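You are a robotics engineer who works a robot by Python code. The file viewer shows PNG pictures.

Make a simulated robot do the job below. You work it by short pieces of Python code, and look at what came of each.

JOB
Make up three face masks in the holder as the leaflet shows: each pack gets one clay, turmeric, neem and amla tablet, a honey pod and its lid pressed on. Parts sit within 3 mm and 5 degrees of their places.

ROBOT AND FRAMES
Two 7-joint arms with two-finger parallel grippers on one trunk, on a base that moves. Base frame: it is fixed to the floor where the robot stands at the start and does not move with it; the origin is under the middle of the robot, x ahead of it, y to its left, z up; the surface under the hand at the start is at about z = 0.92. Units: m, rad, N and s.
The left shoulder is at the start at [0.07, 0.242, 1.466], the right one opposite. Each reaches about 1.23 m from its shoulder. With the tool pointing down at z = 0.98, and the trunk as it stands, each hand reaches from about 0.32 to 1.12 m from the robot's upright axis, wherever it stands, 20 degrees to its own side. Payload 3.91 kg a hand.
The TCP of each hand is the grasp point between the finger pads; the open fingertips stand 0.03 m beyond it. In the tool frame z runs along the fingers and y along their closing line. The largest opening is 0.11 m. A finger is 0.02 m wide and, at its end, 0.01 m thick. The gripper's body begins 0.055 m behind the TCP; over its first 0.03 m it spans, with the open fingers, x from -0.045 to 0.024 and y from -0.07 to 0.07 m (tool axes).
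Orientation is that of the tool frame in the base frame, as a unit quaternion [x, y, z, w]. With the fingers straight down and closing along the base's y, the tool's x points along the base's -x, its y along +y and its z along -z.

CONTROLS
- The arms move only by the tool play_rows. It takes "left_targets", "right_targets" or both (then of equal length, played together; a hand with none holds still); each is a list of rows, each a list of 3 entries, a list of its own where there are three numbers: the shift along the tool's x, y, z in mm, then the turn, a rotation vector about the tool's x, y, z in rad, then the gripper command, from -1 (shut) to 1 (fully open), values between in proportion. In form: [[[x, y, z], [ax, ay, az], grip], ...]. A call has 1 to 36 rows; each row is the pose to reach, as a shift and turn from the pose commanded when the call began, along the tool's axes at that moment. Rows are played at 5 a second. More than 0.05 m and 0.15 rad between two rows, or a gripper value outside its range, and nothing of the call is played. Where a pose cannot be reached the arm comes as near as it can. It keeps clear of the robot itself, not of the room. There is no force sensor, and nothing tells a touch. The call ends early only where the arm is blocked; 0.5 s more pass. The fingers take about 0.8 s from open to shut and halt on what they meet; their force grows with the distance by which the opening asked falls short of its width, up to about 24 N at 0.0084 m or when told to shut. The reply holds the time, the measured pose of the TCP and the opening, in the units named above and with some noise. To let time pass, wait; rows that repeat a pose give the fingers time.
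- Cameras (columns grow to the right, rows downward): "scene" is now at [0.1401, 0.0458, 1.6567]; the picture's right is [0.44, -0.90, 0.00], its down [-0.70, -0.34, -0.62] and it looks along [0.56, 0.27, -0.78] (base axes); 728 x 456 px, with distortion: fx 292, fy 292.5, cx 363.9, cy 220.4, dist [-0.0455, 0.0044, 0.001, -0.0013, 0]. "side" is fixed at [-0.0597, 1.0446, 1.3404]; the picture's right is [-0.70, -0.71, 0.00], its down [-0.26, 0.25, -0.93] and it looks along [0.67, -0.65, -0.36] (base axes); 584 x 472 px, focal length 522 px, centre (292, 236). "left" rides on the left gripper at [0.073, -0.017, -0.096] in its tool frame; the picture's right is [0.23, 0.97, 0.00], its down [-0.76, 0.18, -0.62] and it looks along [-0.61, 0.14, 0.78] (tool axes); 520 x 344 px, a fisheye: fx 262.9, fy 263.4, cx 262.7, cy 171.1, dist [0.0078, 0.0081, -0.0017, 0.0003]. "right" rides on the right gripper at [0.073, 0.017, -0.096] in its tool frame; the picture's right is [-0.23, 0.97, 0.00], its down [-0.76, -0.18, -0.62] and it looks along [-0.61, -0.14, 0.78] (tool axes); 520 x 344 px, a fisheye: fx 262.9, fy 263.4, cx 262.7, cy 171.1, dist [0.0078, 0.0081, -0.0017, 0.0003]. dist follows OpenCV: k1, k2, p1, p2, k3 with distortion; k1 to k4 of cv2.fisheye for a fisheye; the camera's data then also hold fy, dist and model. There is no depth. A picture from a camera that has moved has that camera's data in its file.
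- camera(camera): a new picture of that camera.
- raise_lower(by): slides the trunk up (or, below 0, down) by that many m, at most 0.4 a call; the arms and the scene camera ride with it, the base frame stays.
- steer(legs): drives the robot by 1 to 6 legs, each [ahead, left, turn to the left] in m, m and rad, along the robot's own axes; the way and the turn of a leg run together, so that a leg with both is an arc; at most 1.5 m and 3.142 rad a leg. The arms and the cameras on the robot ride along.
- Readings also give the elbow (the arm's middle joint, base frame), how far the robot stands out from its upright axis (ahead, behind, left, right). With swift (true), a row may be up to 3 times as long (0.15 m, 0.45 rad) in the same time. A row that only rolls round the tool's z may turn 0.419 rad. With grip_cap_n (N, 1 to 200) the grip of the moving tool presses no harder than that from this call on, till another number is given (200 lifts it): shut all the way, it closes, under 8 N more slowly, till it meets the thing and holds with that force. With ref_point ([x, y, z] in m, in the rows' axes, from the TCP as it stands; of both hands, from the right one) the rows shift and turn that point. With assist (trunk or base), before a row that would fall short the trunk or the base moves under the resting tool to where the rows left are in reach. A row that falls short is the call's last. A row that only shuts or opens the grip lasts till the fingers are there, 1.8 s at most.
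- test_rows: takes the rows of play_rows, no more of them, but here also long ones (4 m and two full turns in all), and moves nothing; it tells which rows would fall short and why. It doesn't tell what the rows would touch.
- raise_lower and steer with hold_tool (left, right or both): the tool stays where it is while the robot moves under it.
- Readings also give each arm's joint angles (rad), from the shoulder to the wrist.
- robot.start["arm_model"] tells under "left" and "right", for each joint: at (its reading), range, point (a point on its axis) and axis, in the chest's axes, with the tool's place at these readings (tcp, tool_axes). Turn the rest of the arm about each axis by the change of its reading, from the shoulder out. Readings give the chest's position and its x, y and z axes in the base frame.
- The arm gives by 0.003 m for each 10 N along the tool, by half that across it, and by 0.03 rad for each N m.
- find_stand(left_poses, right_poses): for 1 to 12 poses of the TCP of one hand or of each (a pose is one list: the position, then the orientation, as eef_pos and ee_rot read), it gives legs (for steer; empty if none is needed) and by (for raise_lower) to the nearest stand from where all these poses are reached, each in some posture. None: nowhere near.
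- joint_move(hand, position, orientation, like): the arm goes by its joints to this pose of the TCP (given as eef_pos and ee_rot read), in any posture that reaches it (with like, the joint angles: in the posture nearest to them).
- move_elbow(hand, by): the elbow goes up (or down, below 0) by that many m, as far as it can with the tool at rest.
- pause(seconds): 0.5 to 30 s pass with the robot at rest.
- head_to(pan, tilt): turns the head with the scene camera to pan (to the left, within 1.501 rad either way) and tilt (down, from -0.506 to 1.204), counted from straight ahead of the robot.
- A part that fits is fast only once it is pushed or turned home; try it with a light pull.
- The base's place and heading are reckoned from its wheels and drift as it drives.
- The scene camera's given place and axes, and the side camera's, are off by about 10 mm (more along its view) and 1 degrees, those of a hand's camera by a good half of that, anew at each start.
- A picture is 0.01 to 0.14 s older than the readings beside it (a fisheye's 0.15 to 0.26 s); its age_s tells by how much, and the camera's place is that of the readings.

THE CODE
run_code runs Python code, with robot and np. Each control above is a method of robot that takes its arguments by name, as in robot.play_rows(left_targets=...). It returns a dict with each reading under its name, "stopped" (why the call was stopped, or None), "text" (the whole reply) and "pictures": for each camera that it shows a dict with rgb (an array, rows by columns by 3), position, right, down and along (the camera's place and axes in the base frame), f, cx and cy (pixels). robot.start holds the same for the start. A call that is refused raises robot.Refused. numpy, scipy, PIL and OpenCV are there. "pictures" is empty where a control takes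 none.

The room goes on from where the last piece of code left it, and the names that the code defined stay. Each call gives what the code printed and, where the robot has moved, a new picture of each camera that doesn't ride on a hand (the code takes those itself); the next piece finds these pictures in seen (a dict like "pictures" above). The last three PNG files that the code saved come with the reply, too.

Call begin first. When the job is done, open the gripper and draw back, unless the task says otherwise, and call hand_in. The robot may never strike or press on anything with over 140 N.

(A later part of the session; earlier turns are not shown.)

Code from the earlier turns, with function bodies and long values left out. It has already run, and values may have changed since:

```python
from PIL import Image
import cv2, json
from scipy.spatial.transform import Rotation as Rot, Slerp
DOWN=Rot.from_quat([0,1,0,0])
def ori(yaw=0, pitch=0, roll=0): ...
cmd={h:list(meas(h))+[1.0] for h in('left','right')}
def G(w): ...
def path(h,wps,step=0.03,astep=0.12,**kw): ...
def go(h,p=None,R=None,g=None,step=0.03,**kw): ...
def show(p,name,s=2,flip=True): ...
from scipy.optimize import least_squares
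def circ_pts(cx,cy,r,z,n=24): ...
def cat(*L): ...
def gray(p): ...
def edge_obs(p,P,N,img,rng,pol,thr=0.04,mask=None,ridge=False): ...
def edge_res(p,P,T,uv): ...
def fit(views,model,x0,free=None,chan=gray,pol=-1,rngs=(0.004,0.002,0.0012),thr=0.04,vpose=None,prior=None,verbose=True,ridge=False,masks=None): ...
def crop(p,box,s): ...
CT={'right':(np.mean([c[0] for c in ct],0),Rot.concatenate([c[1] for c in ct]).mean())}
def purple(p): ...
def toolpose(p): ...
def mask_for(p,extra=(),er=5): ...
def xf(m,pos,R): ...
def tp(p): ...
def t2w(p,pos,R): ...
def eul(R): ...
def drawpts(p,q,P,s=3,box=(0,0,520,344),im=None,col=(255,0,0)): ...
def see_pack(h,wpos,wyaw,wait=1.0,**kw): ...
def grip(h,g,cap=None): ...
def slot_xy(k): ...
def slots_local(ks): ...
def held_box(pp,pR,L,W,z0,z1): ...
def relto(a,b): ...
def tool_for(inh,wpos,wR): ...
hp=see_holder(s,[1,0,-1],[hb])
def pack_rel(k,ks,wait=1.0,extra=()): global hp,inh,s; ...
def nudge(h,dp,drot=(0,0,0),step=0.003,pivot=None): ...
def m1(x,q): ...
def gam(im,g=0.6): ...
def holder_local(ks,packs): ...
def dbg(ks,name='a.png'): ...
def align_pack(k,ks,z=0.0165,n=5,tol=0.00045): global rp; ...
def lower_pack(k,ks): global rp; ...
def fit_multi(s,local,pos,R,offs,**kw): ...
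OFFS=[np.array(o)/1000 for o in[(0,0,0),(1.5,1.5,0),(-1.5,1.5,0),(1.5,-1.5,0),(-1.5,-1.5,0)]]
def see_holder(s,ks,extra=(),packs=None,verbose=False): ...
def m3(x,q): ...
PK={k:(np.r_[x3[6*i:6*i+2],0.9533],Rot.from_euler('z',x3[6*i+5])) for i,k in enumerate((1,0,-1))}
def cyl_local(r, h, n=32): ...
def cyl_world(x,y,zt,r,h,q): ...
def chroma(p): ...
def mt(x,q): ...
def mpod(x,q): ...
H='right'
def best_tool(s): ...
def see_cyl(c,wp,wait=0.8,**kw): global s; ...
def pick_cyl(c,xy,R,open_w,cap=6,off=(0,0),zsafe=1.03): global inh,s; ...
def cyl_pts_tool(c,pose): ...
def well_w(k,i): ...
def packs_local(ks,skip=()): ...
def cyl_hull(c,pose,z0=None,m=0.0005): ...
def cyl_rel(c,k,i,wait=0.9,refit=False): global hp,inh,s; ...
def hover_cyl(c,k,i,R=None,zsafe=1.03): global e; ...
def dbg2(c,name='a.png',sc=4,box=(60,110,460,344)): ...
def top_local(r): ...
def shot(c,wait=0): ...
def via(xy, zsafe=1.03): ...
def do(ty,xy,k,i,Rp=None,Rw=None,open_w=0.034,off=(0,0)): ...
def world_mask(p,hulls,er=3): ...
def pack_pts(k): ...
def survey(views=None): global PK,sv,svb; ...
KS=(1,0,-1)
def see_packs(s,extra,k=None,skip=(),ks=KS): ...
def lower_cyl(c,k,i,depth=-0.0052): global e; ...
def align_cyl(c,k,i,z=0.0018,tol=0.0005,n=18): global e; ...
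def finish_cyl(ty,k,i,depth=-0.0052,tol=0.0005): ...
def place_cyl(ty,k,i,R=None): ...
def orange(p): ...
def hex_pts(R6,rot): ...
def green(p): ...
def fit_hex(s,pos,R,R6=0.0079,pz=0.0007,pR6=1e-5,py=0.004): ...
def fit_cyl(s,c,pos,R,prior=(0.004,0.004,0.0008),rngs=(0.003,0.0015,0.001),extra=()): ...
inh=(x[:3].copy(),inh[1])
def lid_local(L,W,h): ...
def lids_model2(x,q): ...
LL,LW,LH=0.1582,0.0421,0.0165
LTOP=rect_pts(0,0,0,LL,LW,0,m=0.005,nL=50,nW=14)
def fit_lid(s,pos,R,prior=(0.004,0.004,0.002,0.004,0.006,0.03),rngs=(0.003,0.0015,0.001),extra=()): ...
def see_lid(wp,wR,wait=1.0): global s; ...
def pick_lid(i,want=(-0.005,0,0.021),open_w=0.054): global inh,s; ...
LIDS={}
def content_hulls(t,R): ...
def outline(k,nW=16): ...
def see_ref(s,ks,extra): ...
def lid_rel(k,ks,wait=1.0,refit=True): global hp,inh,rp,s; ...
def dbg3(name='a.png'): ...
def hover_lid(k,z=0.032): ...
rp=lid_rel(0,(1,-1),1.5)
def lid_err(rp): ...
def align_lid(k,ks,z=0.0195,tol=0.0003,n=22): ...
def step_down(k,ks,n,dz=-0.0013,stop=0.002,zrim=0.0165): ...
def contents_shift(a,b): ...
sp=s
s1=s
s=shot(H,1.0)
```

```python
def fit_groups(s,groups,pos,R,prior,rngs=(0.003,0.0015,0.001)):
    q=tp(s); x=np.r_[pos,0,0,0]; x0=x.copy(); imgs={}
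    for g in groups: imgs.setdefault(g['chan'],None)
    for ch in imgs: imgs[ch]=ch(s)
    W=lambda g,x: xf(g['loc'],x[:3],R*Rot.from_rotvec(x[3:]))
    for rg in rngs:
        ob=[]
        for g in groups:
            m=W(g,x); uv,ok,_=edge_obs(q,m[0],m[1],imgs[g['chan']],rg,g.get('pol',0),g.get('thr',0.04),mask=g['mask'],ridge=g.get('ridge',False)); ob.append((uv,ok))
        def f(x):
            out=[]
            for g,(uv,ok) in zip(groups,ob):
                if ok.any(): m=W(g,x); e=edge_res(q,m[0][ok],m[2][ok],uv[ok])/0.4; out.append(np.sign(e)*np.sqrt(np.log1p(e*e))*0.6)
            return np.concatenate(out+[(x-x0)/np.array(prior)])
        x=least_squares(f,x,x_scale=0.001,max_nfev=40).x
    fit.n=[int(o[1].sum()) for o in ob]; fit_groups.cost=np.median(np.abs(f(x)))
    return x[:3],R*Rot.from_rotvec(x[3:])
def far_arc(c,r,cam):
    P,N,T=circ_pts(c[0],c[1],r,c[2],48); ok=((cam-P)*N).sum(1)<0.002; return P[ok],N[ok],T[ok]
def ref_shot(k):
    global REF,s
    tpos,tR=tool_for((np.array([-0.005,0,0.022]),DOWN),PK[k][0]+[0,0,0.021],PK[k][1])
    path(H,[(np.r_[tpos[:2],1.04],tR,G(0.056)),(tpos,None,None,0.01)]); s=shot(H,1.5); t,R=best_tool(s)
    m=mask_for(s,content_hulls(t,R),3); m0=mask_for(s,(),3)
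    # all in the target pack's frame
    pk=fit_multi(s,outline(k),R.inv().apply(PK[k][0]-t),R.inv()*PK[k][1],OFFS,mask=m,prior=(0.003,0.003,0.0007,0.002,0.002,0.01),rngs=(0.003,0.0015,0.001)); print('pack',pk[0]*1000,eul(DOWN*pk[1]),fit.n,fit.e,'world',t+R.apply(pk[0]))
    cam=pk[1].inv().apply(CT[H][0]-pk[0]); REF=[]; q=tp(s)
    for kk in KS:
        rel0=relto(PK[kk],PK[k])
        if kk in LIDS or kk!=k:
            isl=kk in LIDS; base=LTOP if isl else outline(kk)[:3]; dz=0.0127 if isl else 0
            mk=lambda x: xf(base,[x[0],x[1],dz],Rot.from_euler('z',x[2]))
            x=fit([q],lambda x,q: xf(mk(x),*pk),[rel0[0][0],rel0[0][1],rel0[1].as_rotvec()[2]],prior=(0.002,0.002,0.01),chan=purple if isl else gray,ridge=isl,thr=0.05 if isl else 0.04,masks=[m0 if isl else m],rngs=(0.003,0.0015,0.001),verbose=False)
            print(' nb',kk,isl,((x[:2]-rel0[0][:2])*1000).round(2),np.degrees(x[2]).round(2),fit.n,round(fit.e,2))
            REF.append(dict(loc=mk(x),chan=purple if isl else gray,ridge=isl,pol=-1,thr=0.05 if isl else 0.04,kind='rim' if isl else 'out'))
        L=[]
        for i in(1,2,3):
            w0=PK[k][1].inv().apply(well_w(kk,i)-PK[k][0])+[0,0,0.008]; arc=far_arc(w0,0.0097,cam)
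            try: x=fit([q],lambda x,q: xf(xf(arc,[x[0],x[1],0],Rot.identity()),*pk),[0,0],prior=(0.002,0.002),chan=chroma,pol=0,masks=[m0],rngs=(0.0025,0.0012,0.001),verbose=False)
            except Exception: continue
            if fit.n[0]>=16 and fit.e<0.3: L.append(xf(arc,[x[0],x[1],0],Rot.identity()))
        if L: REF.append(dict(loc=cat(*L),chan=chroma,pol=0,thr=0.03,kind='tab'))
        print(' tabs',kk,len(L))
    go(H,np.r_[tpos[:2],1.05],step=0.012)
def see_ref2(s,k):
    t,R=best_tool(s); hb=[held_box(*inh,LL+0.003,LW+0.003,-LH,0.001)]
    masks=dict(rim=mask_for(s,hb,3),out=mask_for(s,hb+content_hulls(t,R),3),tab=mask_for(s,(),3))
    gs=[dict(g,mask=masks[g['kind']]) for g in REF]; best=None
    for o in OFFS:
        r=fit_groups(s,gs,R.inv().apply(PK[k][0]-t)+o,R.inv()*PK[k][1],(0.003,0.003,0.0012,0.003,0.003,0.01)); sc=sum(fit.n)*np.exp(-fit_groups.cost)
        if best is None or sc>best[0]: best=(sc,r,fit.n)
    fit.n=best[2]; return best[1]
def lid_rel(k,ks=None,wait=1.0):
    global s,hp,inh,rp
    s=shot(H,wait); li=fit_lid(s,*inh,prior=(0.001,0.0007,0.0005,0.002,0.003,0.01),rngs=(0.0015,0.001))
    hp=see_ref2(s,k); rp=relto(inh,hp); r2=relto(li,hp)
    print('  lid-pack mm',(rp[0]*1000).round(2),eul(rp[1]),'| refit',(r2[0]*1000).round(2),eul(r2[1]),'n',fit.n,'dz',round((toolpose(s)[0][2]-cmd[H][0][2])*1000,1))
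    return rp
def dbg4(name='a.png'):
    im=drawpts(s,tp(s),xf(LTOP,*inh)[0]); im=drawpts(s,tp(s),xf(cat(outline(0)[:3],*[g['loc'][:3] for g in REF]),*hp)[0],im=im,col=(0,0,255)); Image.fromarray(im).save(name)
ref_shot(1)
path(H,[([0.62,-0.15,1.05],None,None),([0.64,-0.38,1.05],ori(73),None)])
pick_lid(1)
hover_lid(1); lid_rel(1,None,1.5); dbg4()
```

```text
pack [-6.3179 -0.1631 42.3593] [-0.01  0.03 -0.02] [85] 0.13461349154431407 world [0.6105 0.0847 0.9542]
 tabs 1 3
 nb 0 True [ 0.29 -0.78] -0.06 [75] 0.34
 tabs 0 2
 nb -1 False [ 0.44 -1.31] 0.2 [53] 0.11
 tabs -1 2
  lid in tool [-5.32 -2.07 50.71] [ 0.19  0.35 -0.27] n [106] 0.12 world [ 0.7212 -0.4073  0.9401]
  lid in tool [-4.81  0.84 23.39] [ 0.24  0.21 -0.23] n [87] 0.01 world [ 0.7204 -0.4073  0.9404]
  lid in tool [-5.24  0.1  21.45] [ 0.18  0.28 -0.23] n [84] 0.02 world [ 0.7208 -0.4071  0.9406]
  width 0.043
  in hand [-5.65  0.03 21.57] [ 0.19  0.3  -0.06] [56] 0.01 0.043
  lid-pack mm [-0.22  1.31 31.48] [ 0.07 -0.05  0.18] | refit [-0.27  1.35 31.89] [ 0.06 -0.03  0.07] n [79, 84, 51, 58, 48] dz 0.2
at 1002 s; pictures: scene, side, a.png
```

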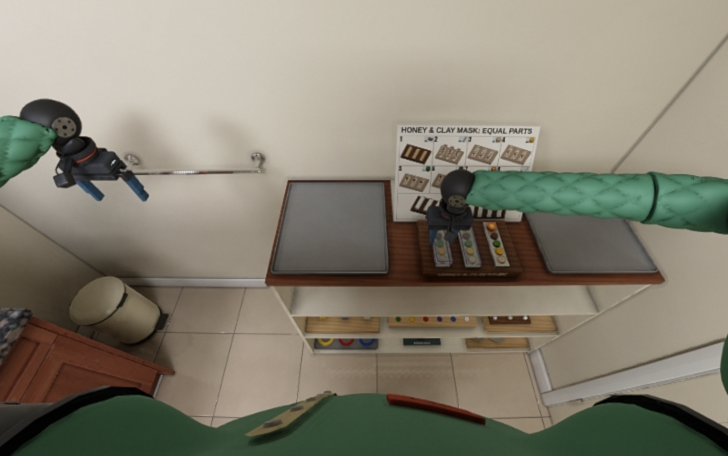

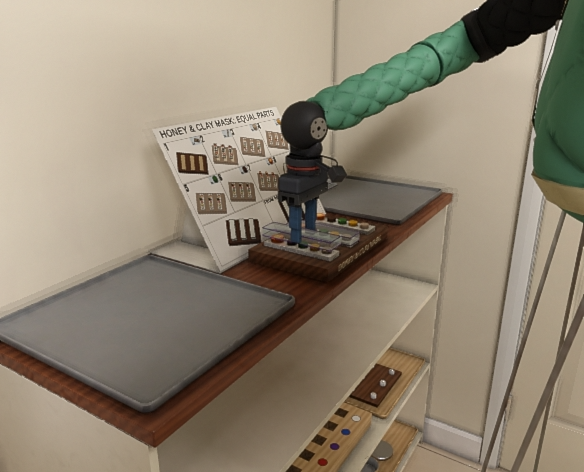

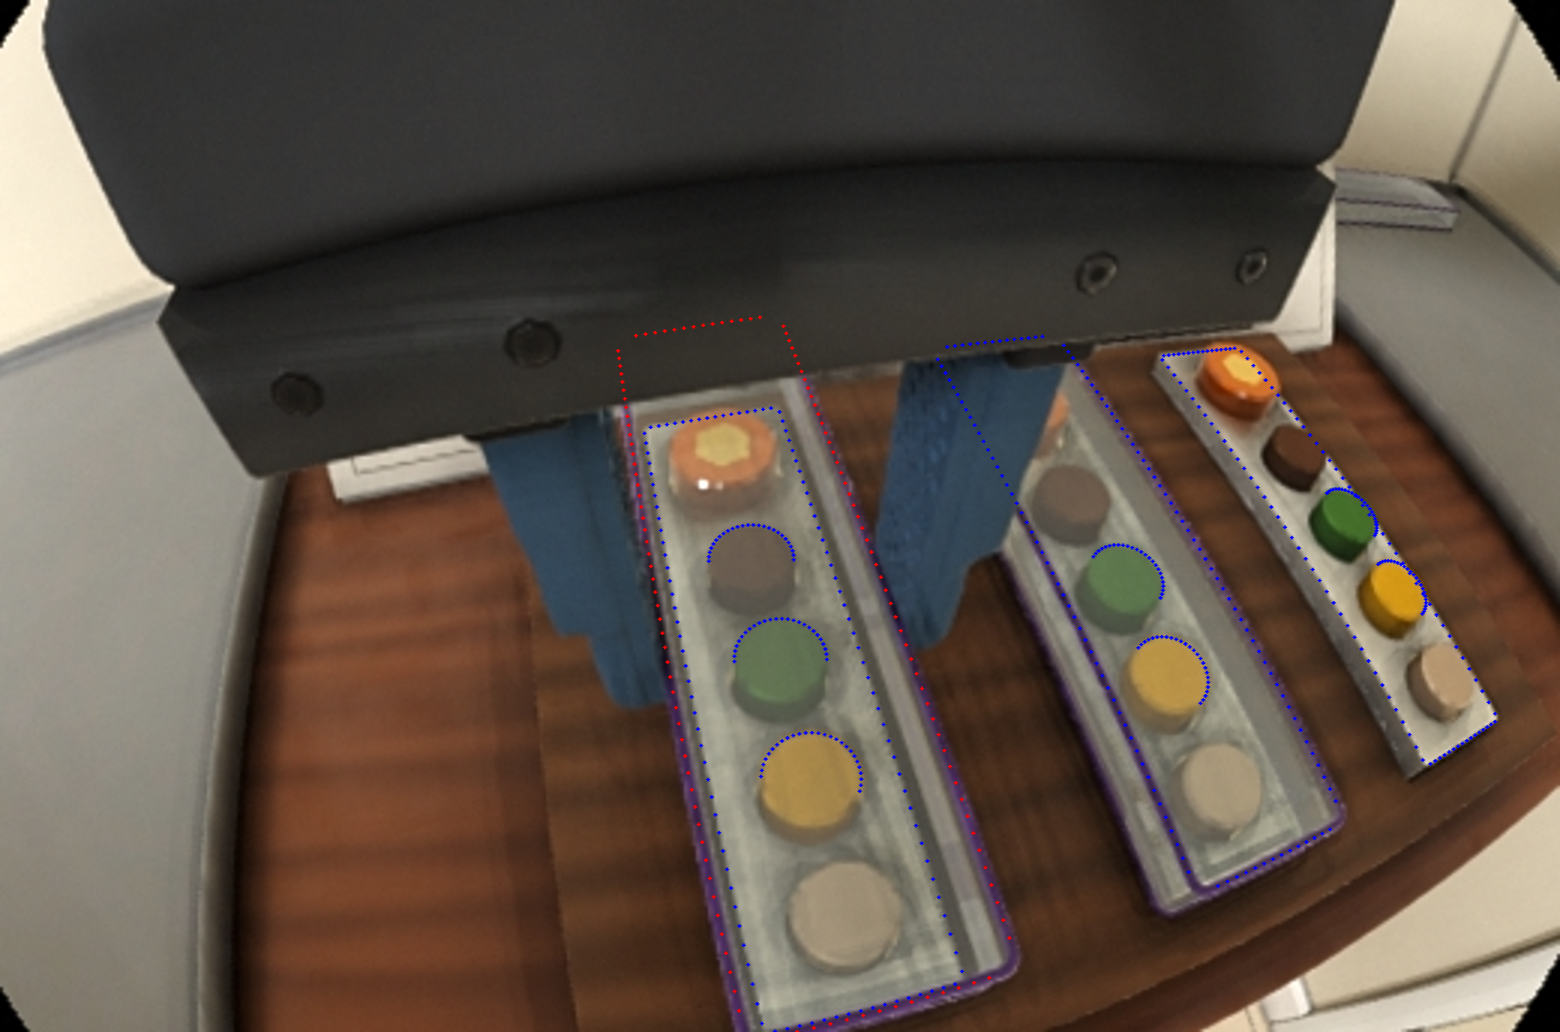

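```python
ok=align_lid(1,None,z=0.019); print(ok)
if ok: print(step_down(1,None,10))
dbg4()
```

```text
lid-pack mm [-0.94  0.42 19.91] [0.08 0.01 0.16] | refit [-1.02  0.48 20.39] [0.07 0.04 0.08] n [77, 82, 51, 53, 50] dz 0.0
  lid-pack mm [ 0.14  0.34 19.78] [ 0.11 -0.04  0.16] | refit [ 0.07  0.4  20.24] [ 0.1  -0.01  0.07] n [78, 82, 50, 55, 49] dz -0.7
  lid-pack mm [ 0.39 -0.48 19.14] [ 0.07  0.07 -0.35] | refit [ 0.3  -0.42 19.61] [ 0.06  0.1  -0.44] n [78, 80, 51, 52, 50] dz 0.6
  lid-pack mm [ 0.39 -0.43 19.15] [ 0.06  0.09 -0.35] | refit [ 0.3  -0.38 19.59] [ 0.06  0.12 -0.45] n [79, 82, 51, 52, 49] dz 0.7
  lid-pack mm [-0.52 -0.38 18.89] [-0.02  0.14  0.16] | refit [-0.59 -0.32 19.35] [-0.03  0.17  0.07] n [79, 81, 51, 52, 49] dz -0.5
  lid-pack mm [-0.45 -0.39 18.84] [-0.03  0.14  0.14] | refit [-0.53 -0.34 19.31] [-0.04  0.16  0.03] n [79, 80, 51, 51, 49] dz -0.5
  lid-pack mm [-0.55 -0.36 18.86] [-0.04 -0.34  0.18] | refit [-0.62 -0.29 19.32] [-0.04 -0.32  0.1 ] n [79, 81, 51, 53, 49] dz -0.4
  lid-pack mm [ 0.59  0.53 18.66] [-0.04 -0.35  0.16] | refit [ 0.49  0.6  19.14] [-0.04 -0.33  0.09] n [77, 82, 51, 53, 49] dz -1.6
  lid-pack mm [-0.32  0.69 18.58] [-0.11 -0.28 -0.31] | refit [-0.42  0.75 19.05] [-0.12 -0.26 -0.41] n [78, 78, 51, 49, 49] dz -1.3
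  lid-pack mm [-0.18  0.1  19.32] [ 0.09  0.15 -0.04] | refit [-0.28  0.16 19.82] [ 0.08  0.18 -0.13] n [79, 82, 51, 52, 50] dz -0.7
True
  lid-pack mm [ 0.05  0.07 18.06] [ 0.11  0.12 -0.02] | refit [-0.03  0.12 18.56] [ 0.1   0.15 -0.11] n [79, 79, 51, 55, 50] dz -2.0
  lid-pack mm [ 0.26  0.01 16.86] [ 0.1   0.13 -0.08] | refit [ 0.17  0.08 17.32] [ 0.09  0.15 -0.16] n [78, 79, 51, 52, 50] dz -1.3
  lid-pack mm [ 0.37  0.04 15.67] [ 0.08  0.12 -0.08] | refit [ 0.29  0.1  16.14] [ 0.07  0.15 -0.16] n [79, 81, 51, 52, 50] dz -0.7
  lid-pack mm [ 0.44  0.09 14.6 ] [ 0.1   0.2  -0.07] | refit [ 0.35  0.17 15.13] [ 0.09  0.23 -0.15] n [78, 78, 51, 52, 50] dz -0.6
  lid-pack mm [ 0.57 -0.03 13.32] [ 0.07  0.14 -0.06] | refit [ 0.48  0.02 13.79] [ 0.06  0.17 -0.15] n [79, 79, 51, 47, 50] dz 0.1
  lid-pack mm [ 0.02 -0.14 12.72] [0.04 0.09 0.01] | refit [-0.05 -0.09 13.21] [ 0.03  0.11 -0.09] n [79, 78, 51, 52, 50] dz 0.9
  lid-pack mm [ 0.11 -0.16 12.63] [ 0.03  0.08 -0.02] | refit [ 0.03 -0.11 13.13] [ 0.02  0.11 -0.1 ] n [79, 78, 51, 52, 50] dz 0.7
0.0024164522365613395
at 1027 s; pictures: scene, side, a.png
```

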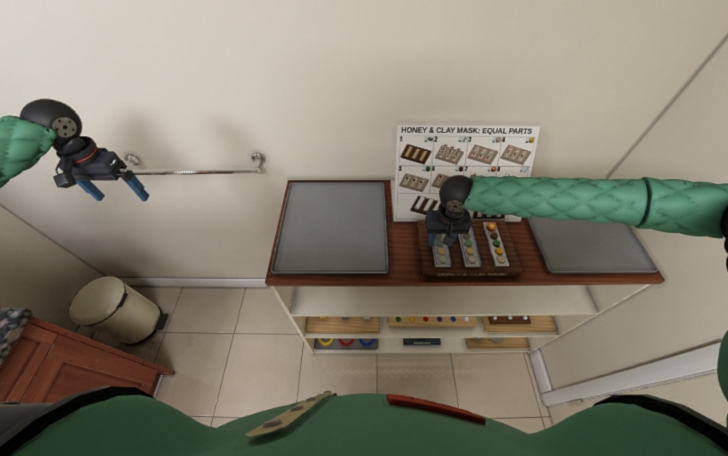

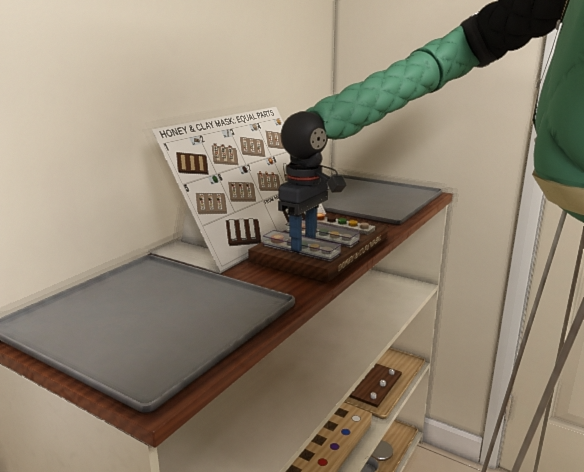

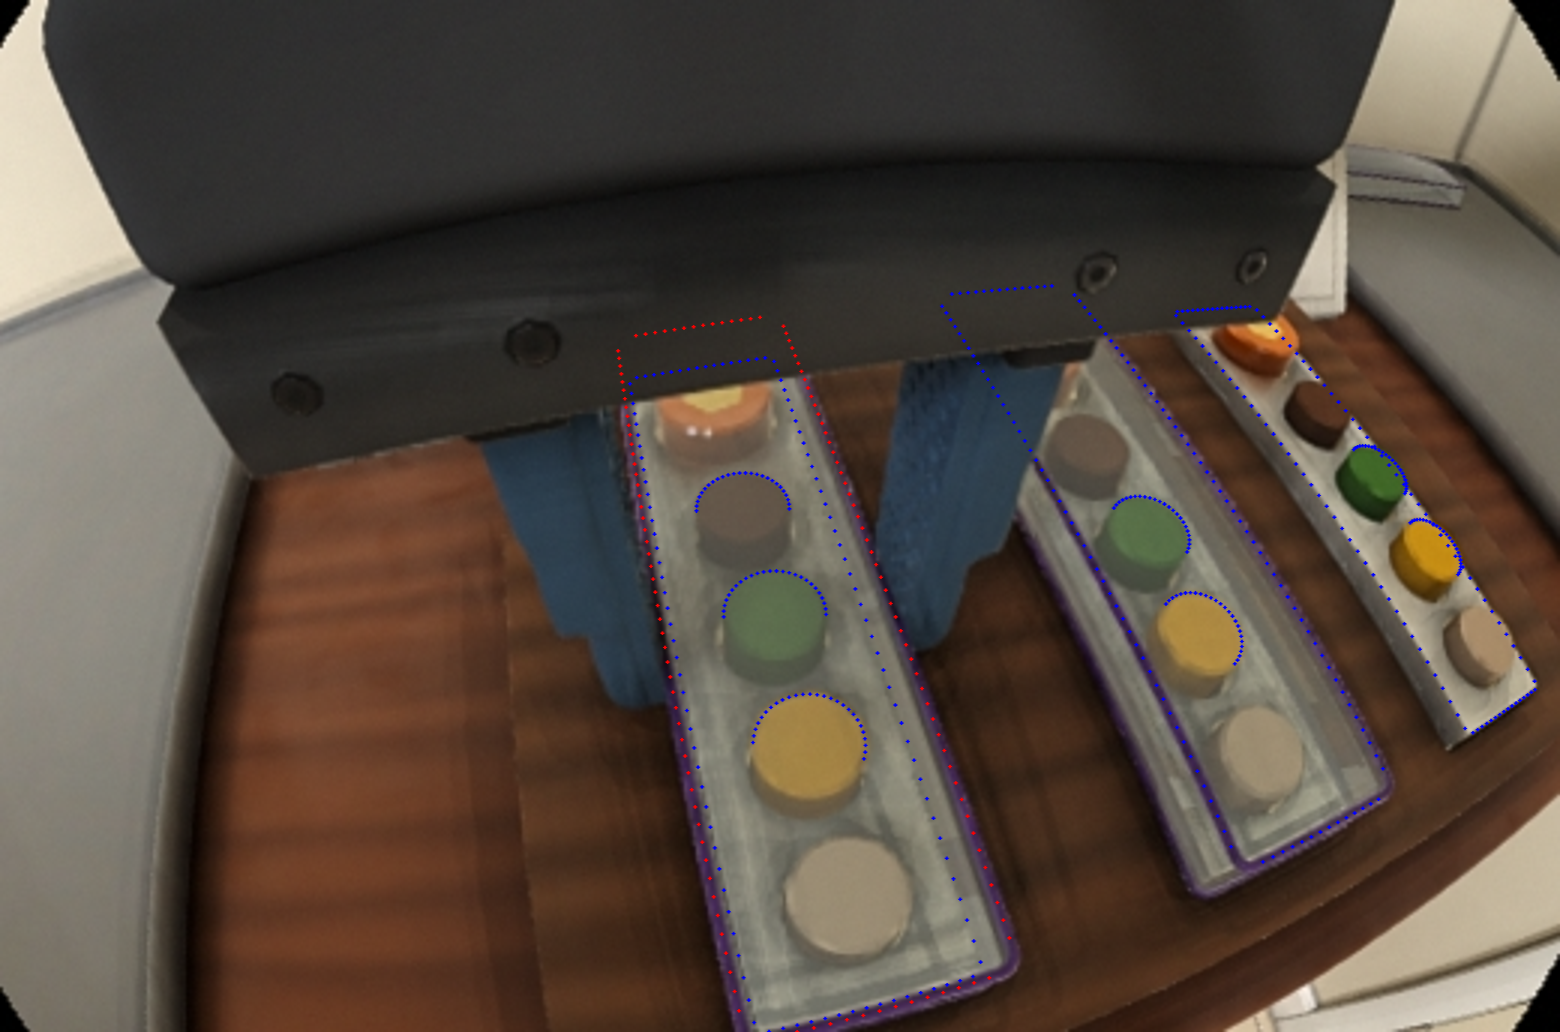

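```python
def press_and_try(k):
    global sp,s1
    print(grip(H,-1,20)); step_down(k,None,4,stop=0.01); sp=s; z0=rp[0][2]
    nudge(H,[0,0,0.006],step=0.002); lid_rel(k); s1=s; z1=rp[0][2]; p1=rp[0].copy(); print(contents_shift(sp,s))
    for j in range(4):
        nudge(H,[0,0,0.002 if j==0 else 0.0008],step=0.001); lid_rel(k); print('rise',round((rp[0][2]-z1)*1000,2),'contents px',contents_shift(s1,s))
        if rp[0][2]-z1>0.0015: break
    Image.fromarray(np.hstack([crop(sp,(190,110,350,344),4),crop(s1,(190,110,350,344),4),crop(s,(190,110,350,344),4)])).save('a.png')
    return p1
REFall=REF; REF=REFall[1:]
p1=press_and_try(1)
```

```text
0.0425
  lid-pack mm [ 0.29 -0.27 12.43] [-0.02  0.1  -0.03] | refit [ 0.21 -0.18 12.93] [-0.03  0.13 -0.07] n [80, 51, 52, 50] dz 1.9
  lid-pack mm [ 0.33 -0.23 12.36] [-0.03  0.09 -0.  ] | refit [ 0.23 -0.2  12.79] [-0.04  0.12 -0.12] n [79, 51, 53, 50] dz 3.3
  lid-pack mm [ 0.37 -0.21 12.26] [-0.05  0.08  0.03] | refit [ 0.27 -0.13 12.73] [-0.06  0.11 -0.04] n [79, 51, 53, 50] dz 4.6
  lid-pack mm [ 0.41 -0.22 12.1 ] [-0.09  0.05  0.05] | refit [ 0.34 -0.18 12.59] [-0.1   0.08 -0.06] n [78, 51, 53, 50] dz 5.8
  lid-pack mm [ 0.24 -0.07 12.54] [0.01 0.1  0.1 ] | refit [ 0.12 -0.01 13.01] [-0.    0.13  0.02] n [77, 51, 52, 50] dz -0.1
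[array([-0.03,  0.06]), array([-0.03,  0.04])]
  lid-pack mm [ 0.2  -0.02 12.74] [0.04 0.13 0.08] | refit [ 0.11  0.07 13.21] [0.03 0.16 0.02] n [77, 51, 53, 50] dz -2.0
rise 0.19 contents px [array([-0.02,  0.01]), array([ 0.06, -0.13])]
  lid-pack mm [ 0.22 -0.2  13.31] [-0.04  0.2  -0.  ] | refit [ 0.1  -0.13 13.77] [-0.05  0.23 -0.08] n [77, 51, 52, 50] dz -1.6
rise 0.76 contents px [array([-0.02,  0.01]), array([ 0.05, -0.13])]
  lid-pack mm [ 0.39  0.6  14.19] [-0.07  0.1   0.07] | refit [ 0.28  0.64 14.58] [-0.08  0.12 -0.01] n [79, 51, 47, 50] dz -0.6
rise 1.64 contents px [array([0.73, 1.06]), array([0.85, 1.33])]
at 1039 s; pictures: scene, side, a.png
```

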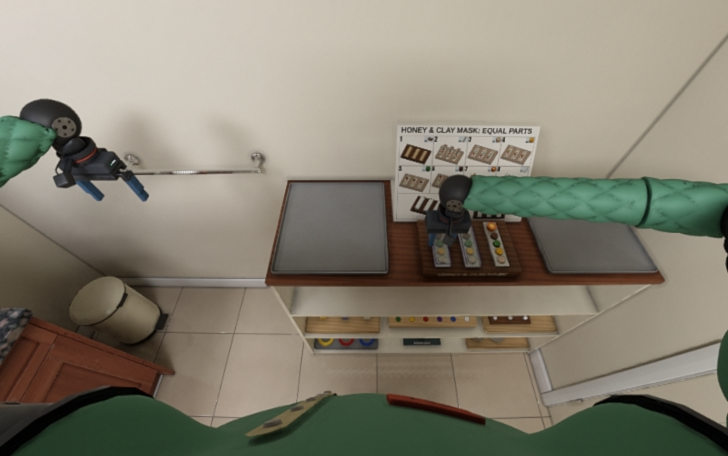

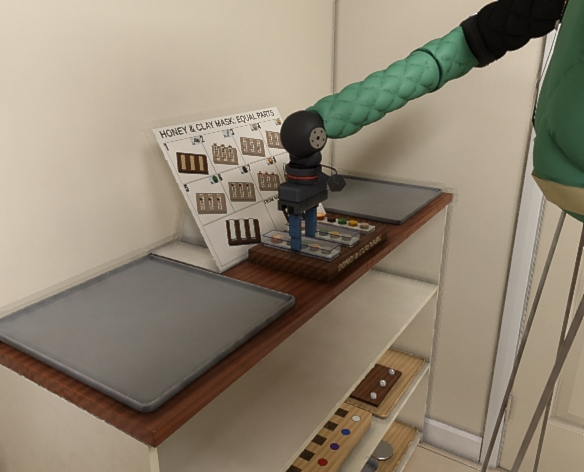

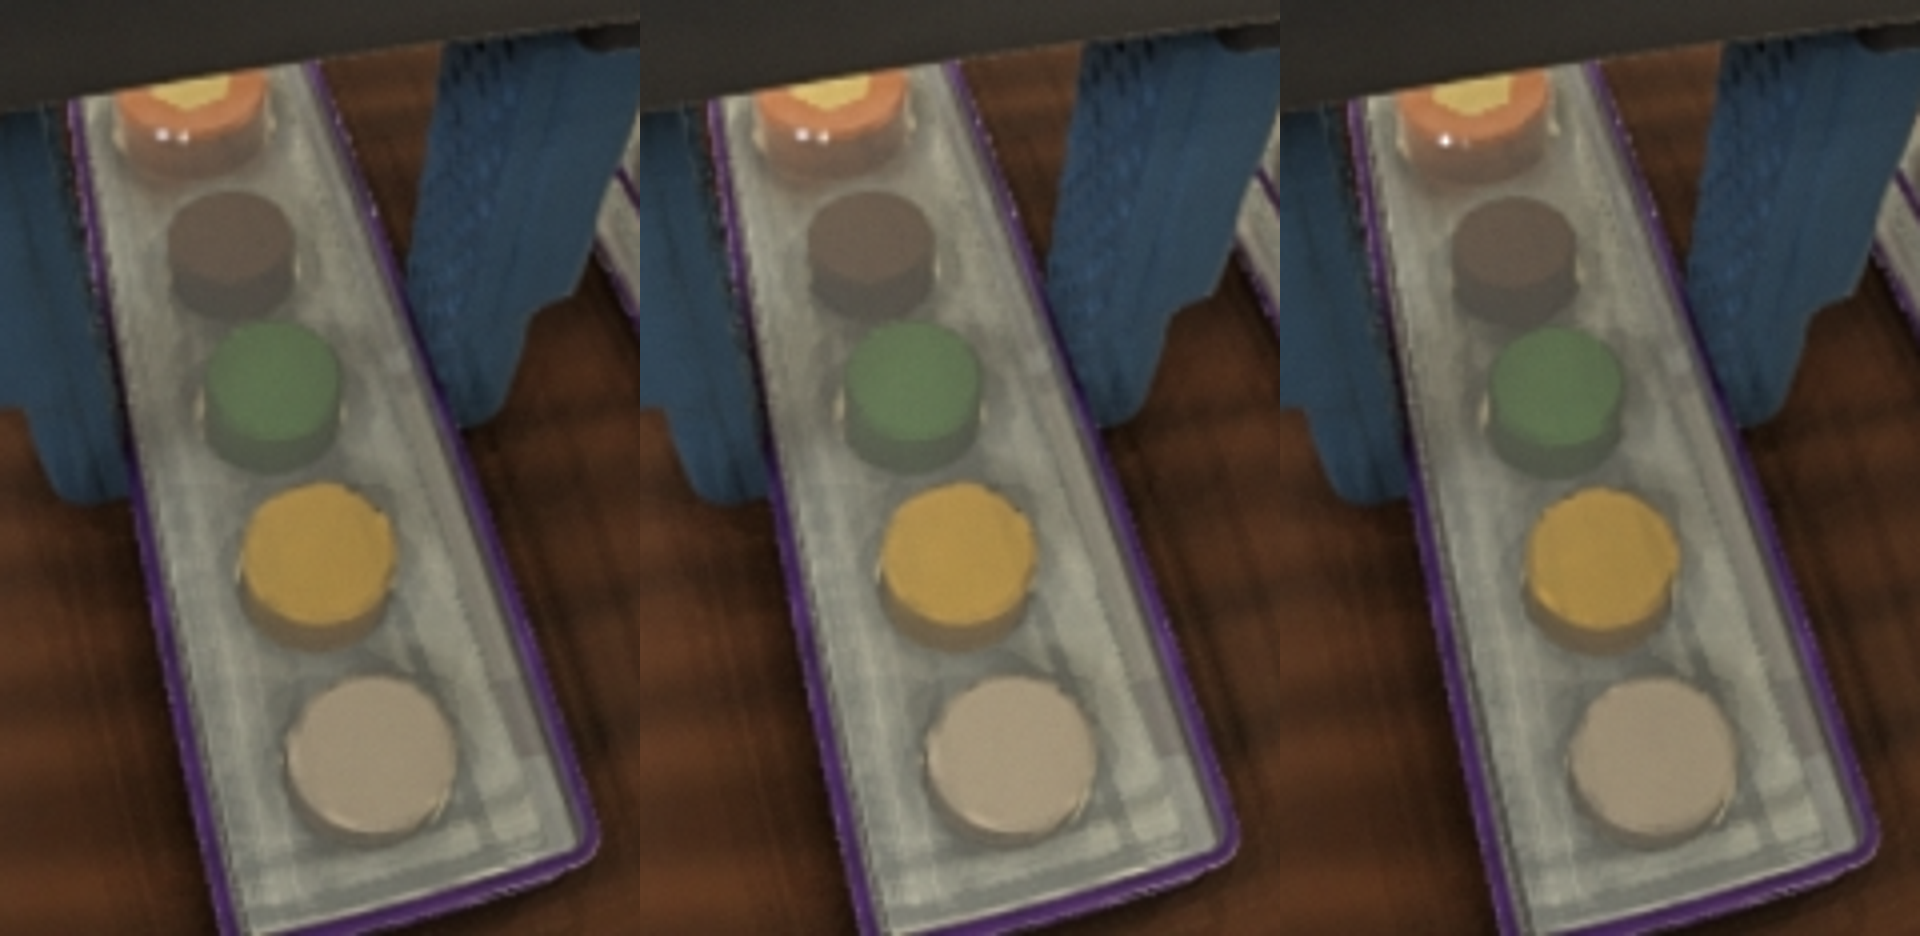

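```python
nudge(H,[-0.0003,-0.0009,-0.0008],step=0.001); lid_rel(1)
nudge(H,[0,0,-0.0015],step=0.001); lid_rel(1)
nudge(H,[0,0,-0.0013],step=0.001); lid_rel(1)
p1=press_and_try(1)
```

```text
lid-pack mm [ 0.51 -0.94 13.8 ] [-0.04  0.11 -0.04] | refit [ 0.41 -0.87 14.26] [-0.05  0.14 -0.12] n [78, 51, 53, 50] dz -1.0
  lid-pack mm [ 0.76 -1.88 12.33] [-0.    0.1  -0.07] | refit [ 0.68 -1.79 12.79] [-0.01  0.12 -0.12] n [77, 51, 52, 50] dz -0.7
  lid-pack mm [ 0.84 -1.82 11.2 ] [-0.01  0.17 -0.06] | refit [ 0.76 -1.74 11.68] [-0.01  0.2  -0.13] n [77, 51, 55, 50] dz -1.0
0.0425
  lid-pack mm [ 0.6  -0.93 10.  ] [-0.01 -0.23 -0.09] | refit [ 0.51 -0.83 10.52] [-0.02 -0.19 -0.16] n [78, 51, 52, 49] dz -1.7
  lid-pack mm [ 0.7  -0.93  9.95] [-0.01 -0.23 -0.09] | refit [ 0.58 -0.82 10.43] [-0.02 -0.2  -0.12] n [77, 51, 52, 49] dz -0.4
  lid-pack mm [ 0.56 -0.87  9.79] [ 0.02 -0.2  -0.04] | refit [ 0.48 -0.81 10.26] [ 0.01 -0.17 -0.13] n [75, 51, 52, 50] dz 0.7
  lid-pack mm [ 0.59 -0.82  9.7 ] [ 0.01 -0.14 -0.01] | refit [ 0.49 -0.77 10.21] [ 0.   -0.11 -0.12] n [78, 51, 54, 50] dz 2.0
  lid-pack mm [ 0.23 -0.61 12.45] [ 0.03  0.14 -0.05] | refit [ 0.13 -0.56 12.95] [ 0.02  0.17 -0.15] n [77, 51, 54, 50] dz -0.7
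[array([-0.43,  1.46]), array([-0.27,  1.79])]
  lid-pack mm [-0.68 -0.69 14.57] [ 0.02  0.07 -0.05] | refit [-0.78 -0.62 15.03] [ 0.01  0.1  -0.12] n [76, 51, 50, 50] dz 1.3
rise 2.12 contents px [array([-0.3 ,  0.57]), array([-0.09,  1.11])]
at 1054 s; pictures: scene, side, a.png
```

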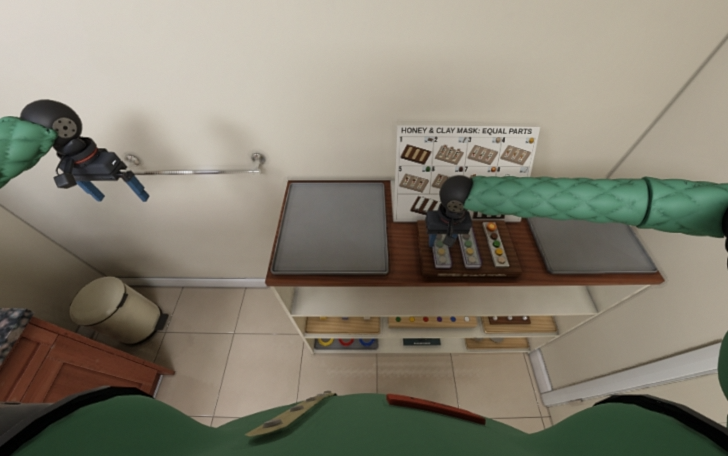

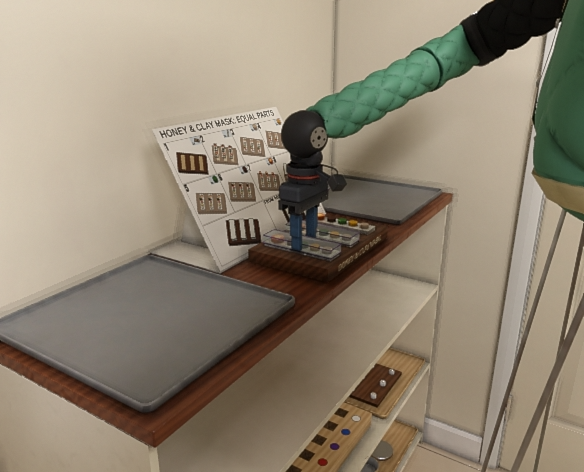

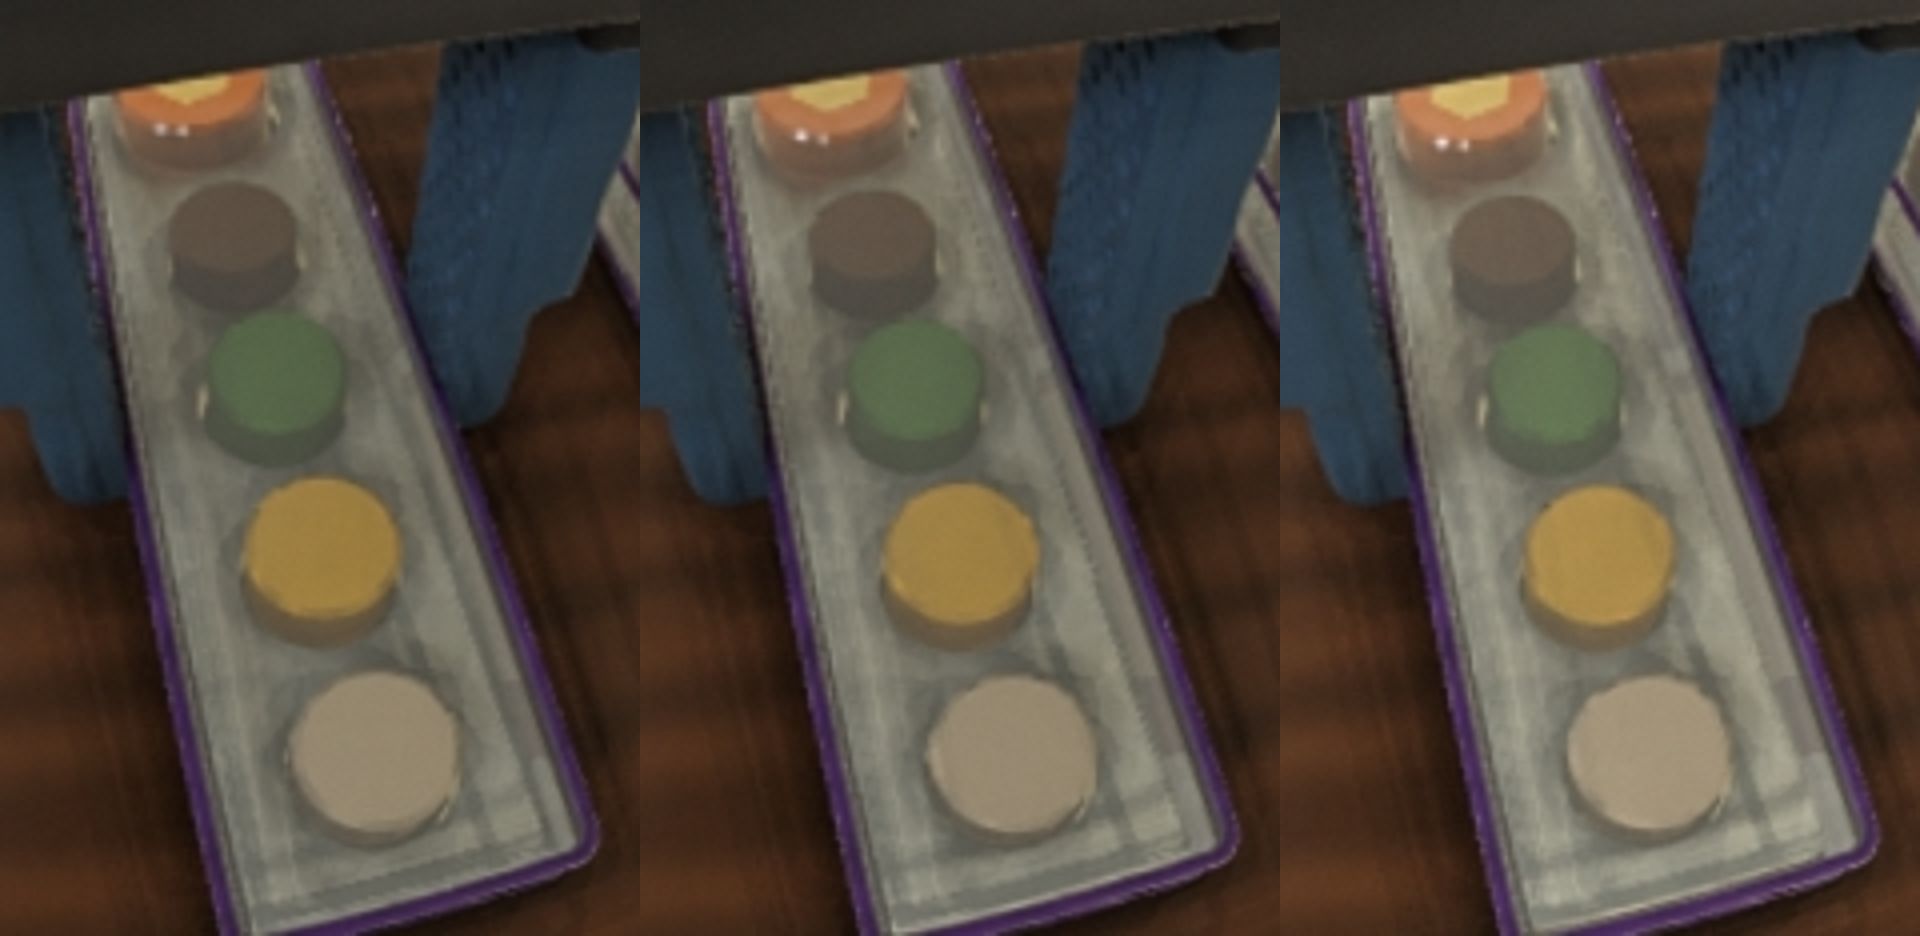

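```python
def lid_rel(k,ks=None,wait=1.0):
    global s,hp,inh,rp,hpn
    s=shot(H,wait); li=fit_lid(s,*inh,prior=(0.001,0.0007,0.0005,0.002,0.003,0.01),rngs=(0.0015,0.001))
    hpn=see_ref2(s,k); n=fit.n
    hp=fit_groups(s,[dict(TGT,mask=mask_for(s,(),3))],*hpn,(0.002,0.002,0.00005,0.0002,0.0002,0.01),rngs=(0.0025,0.0012,0.001))
    rp=relto(inh,hp); r2=relto(li,hp); sh=relto(hp,hpn)
    print('  lid-pack mm',(rp[0]*1000).round(2),eul(rp[1]),'| refit',(r2[0]*1000).round(2),'| pack shift',(sh[0][:2]*1000).round(2),eul(sh[1])[2],'n',sum(n),fit.n,'dz',round((toolpose(s)[0][2]-cmd[H][0][2])*1000,1))
    return rp
TGT=REFall[0]
nudge(H,[0,0,0.018],step=0.003); lid_rel(1,None,1.5); lid_rel(1,None,1.5)
im=drawpts(s,tp(s),xf(LTOP,*inh)[0]); im=drawpts(s,tp(s),xf(cat(outline(0)[:3],TGT['loc']),*hp)[0],im=im,col=(0,0,255)); Image.fromarray(im).save('a.png')
```

```text
lid-pack mm [ 0.24 -0.51 30.63] [-0.05  0.17 -0.05] | refit [ 0.16 -0.42 31.  ] | pack shift [-0.01 -0.84] 0.0 n 237 [79] dz -1.2
  lid-pack mm [ 0.31 -0.53 30.56] [-0.07  0.18 -0.04] | refit [ 0.23 -0.48 30.93] | pack shift [-0.08 -0.84] -0.0 n 237 [79] dz -1.2
at 1059 s; pictures: scene, side, a.png
```

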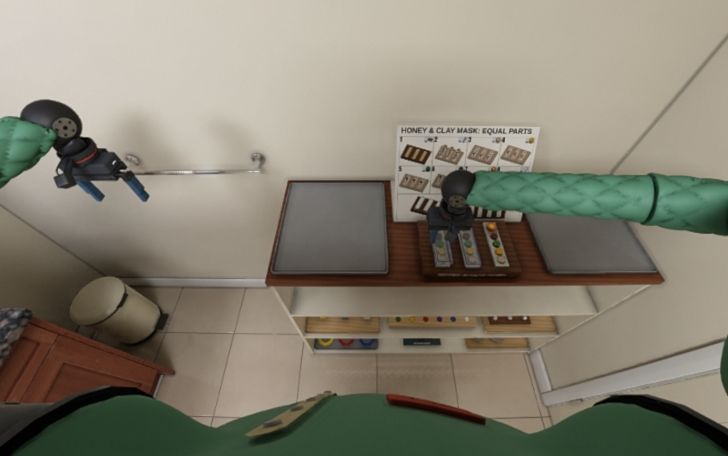

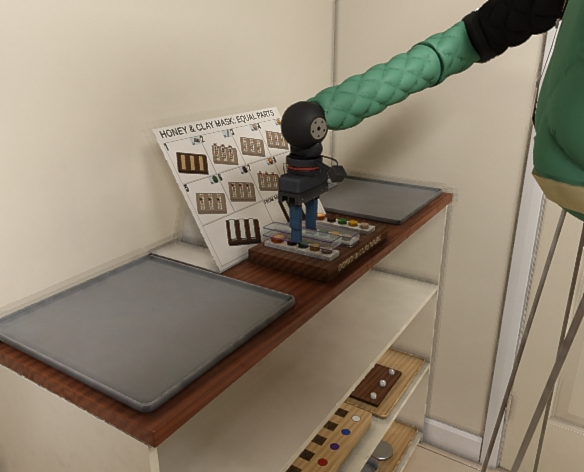

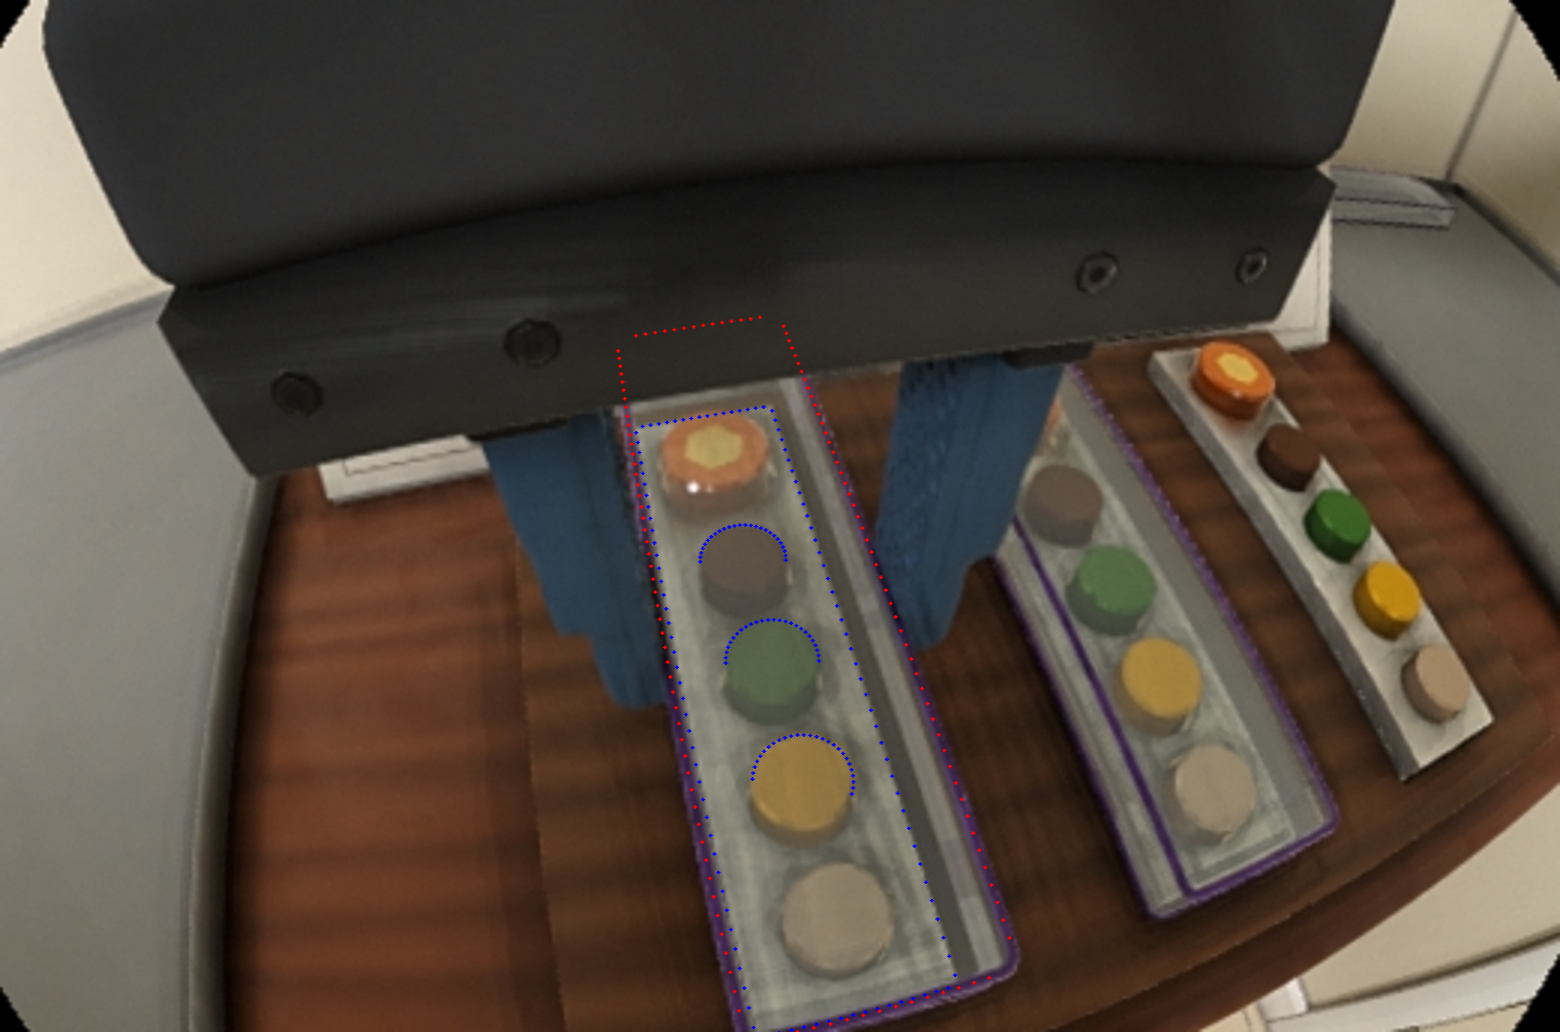

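```python
ok=align_lid(1,None,z=0.019); print(ok)
if ok: print(step_down(1,None,12))
```

```text
lid-pack mm [-0.37  0.62 21.08] [0.02 0.18 0.07] | refit [-0.46  0.71 21.47] | pack shift [-0.02 -0.8 ] -0.11 n 233 [78] dz -0.4
  lid-pack mm [-0.14 -0.38 19.78] [-0.01  0.14  0.02] | refit [-0.21 -0.29 20.19] | pack shift [-0.13 -0.91] -0.07 n 237 [79] dz -1.9
True
  lid-pack mm [-0.06 -0.4  18.68] [ 0.01  0.17 -0.11] | refit [-0.14 -0.33 19.11] | pack shift [-0.04 -0.87] 0.04 n 232 [79] dz -1.5
  lid-pack mm [ 0.09 -0.46 17.5 ] [-0.02  0.1   0.03] | refit [-0.02 -0.41 17.92] | pack shift [-0.17 -0.81] -0.07 n 234 [78] dz -1.4
  lid-pack mm [ 0.2   0.63 16.42] [ 0.    0.13 -0.17] | refit [ 0.1   0.7  16.88] | pack shift [-0.18 -0.88] 0.15 n 227 [78] dz -0.3
  lid-pack mm [ 0.27  0.51 15.23] [ 0.01  0.09 -0.11] | refit [ 0.18  0.54 15.68] | pack shift [-0.12 -0.89] 0.07 n 231 [79] dz -0.5
  lid-pack mm [ 0.2   0.48 15.29] [ 0.01  0.09 -0.16] | refit [ 0.1   0.53 15.75] | pack shift [-0.06 -0.8 ] 0.12 n 234 [78] dz 0.8
0.002002956202772837
at 1069 s; pictures: scene, side
```

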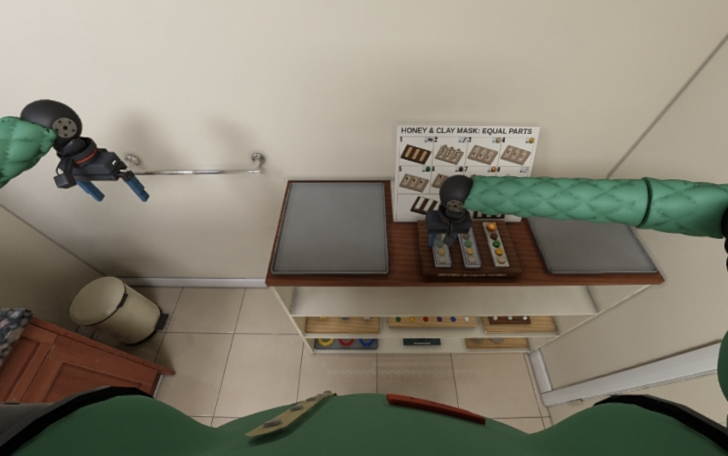

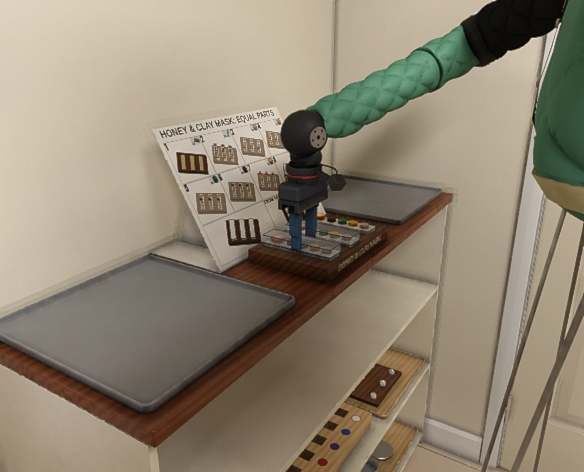

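```python
nudge(H,[0,-0.0006,0.0003]); lid_rel(1)
print(step_down(1,None,5,dz=-0.0011,stop=0.0018))
```

```text
lid-pack mm [ 0.23  0.44 15.16] [-0.01  0.09 -0.13] | refit [ 0.13  0.48 15.56] | pack shift [-0.08 -0.83] 0.09 n 233 [78] dz 0.5
  lid-pack mm [ 0.75  0.22 13.23] [-0.03  0.15  0.01] | refit [ 0.64  0.26 13.69] | pack shift [-0.15 -0.75] -0.08 n 233 [79] dz -1.5
  lid-pack mm [ 0.53 -0.69 12.25] [-0.    0.2   0.01] | refit [ 0.42 -0.63 12.74] | pack shift [ 0.14 -0.73] -0.08 n 234 [79] dz -0.4
  lid-pack mm [ 0.07 -0.27 12.45] [0.01 0.18 0.06] | refit [-0.02 -0.22 12.91] | pack shift [ 0.18 -0.78] -0.12 n 232 [79] dz 1.1
  lid-pack mm [ 0.07 -0.25 12.5 ] [0.01 0.14 0.12] | refit [-0.05 -0.19 12.99] | pack shift [ 0.21 -0.75] -0.18 n 231 [79] dz 1.5
  lid-pack mm [ 0.03 -0.27 12.49] [-0.    0.12  0.02] | refit [-0.05 -0.21 12.92] | pack shift [ 0.27 -0.66] -0.1 n 226 [78] dz 2.6
0.0028293371464784087
at 1078 s; pictures: scene, side
```

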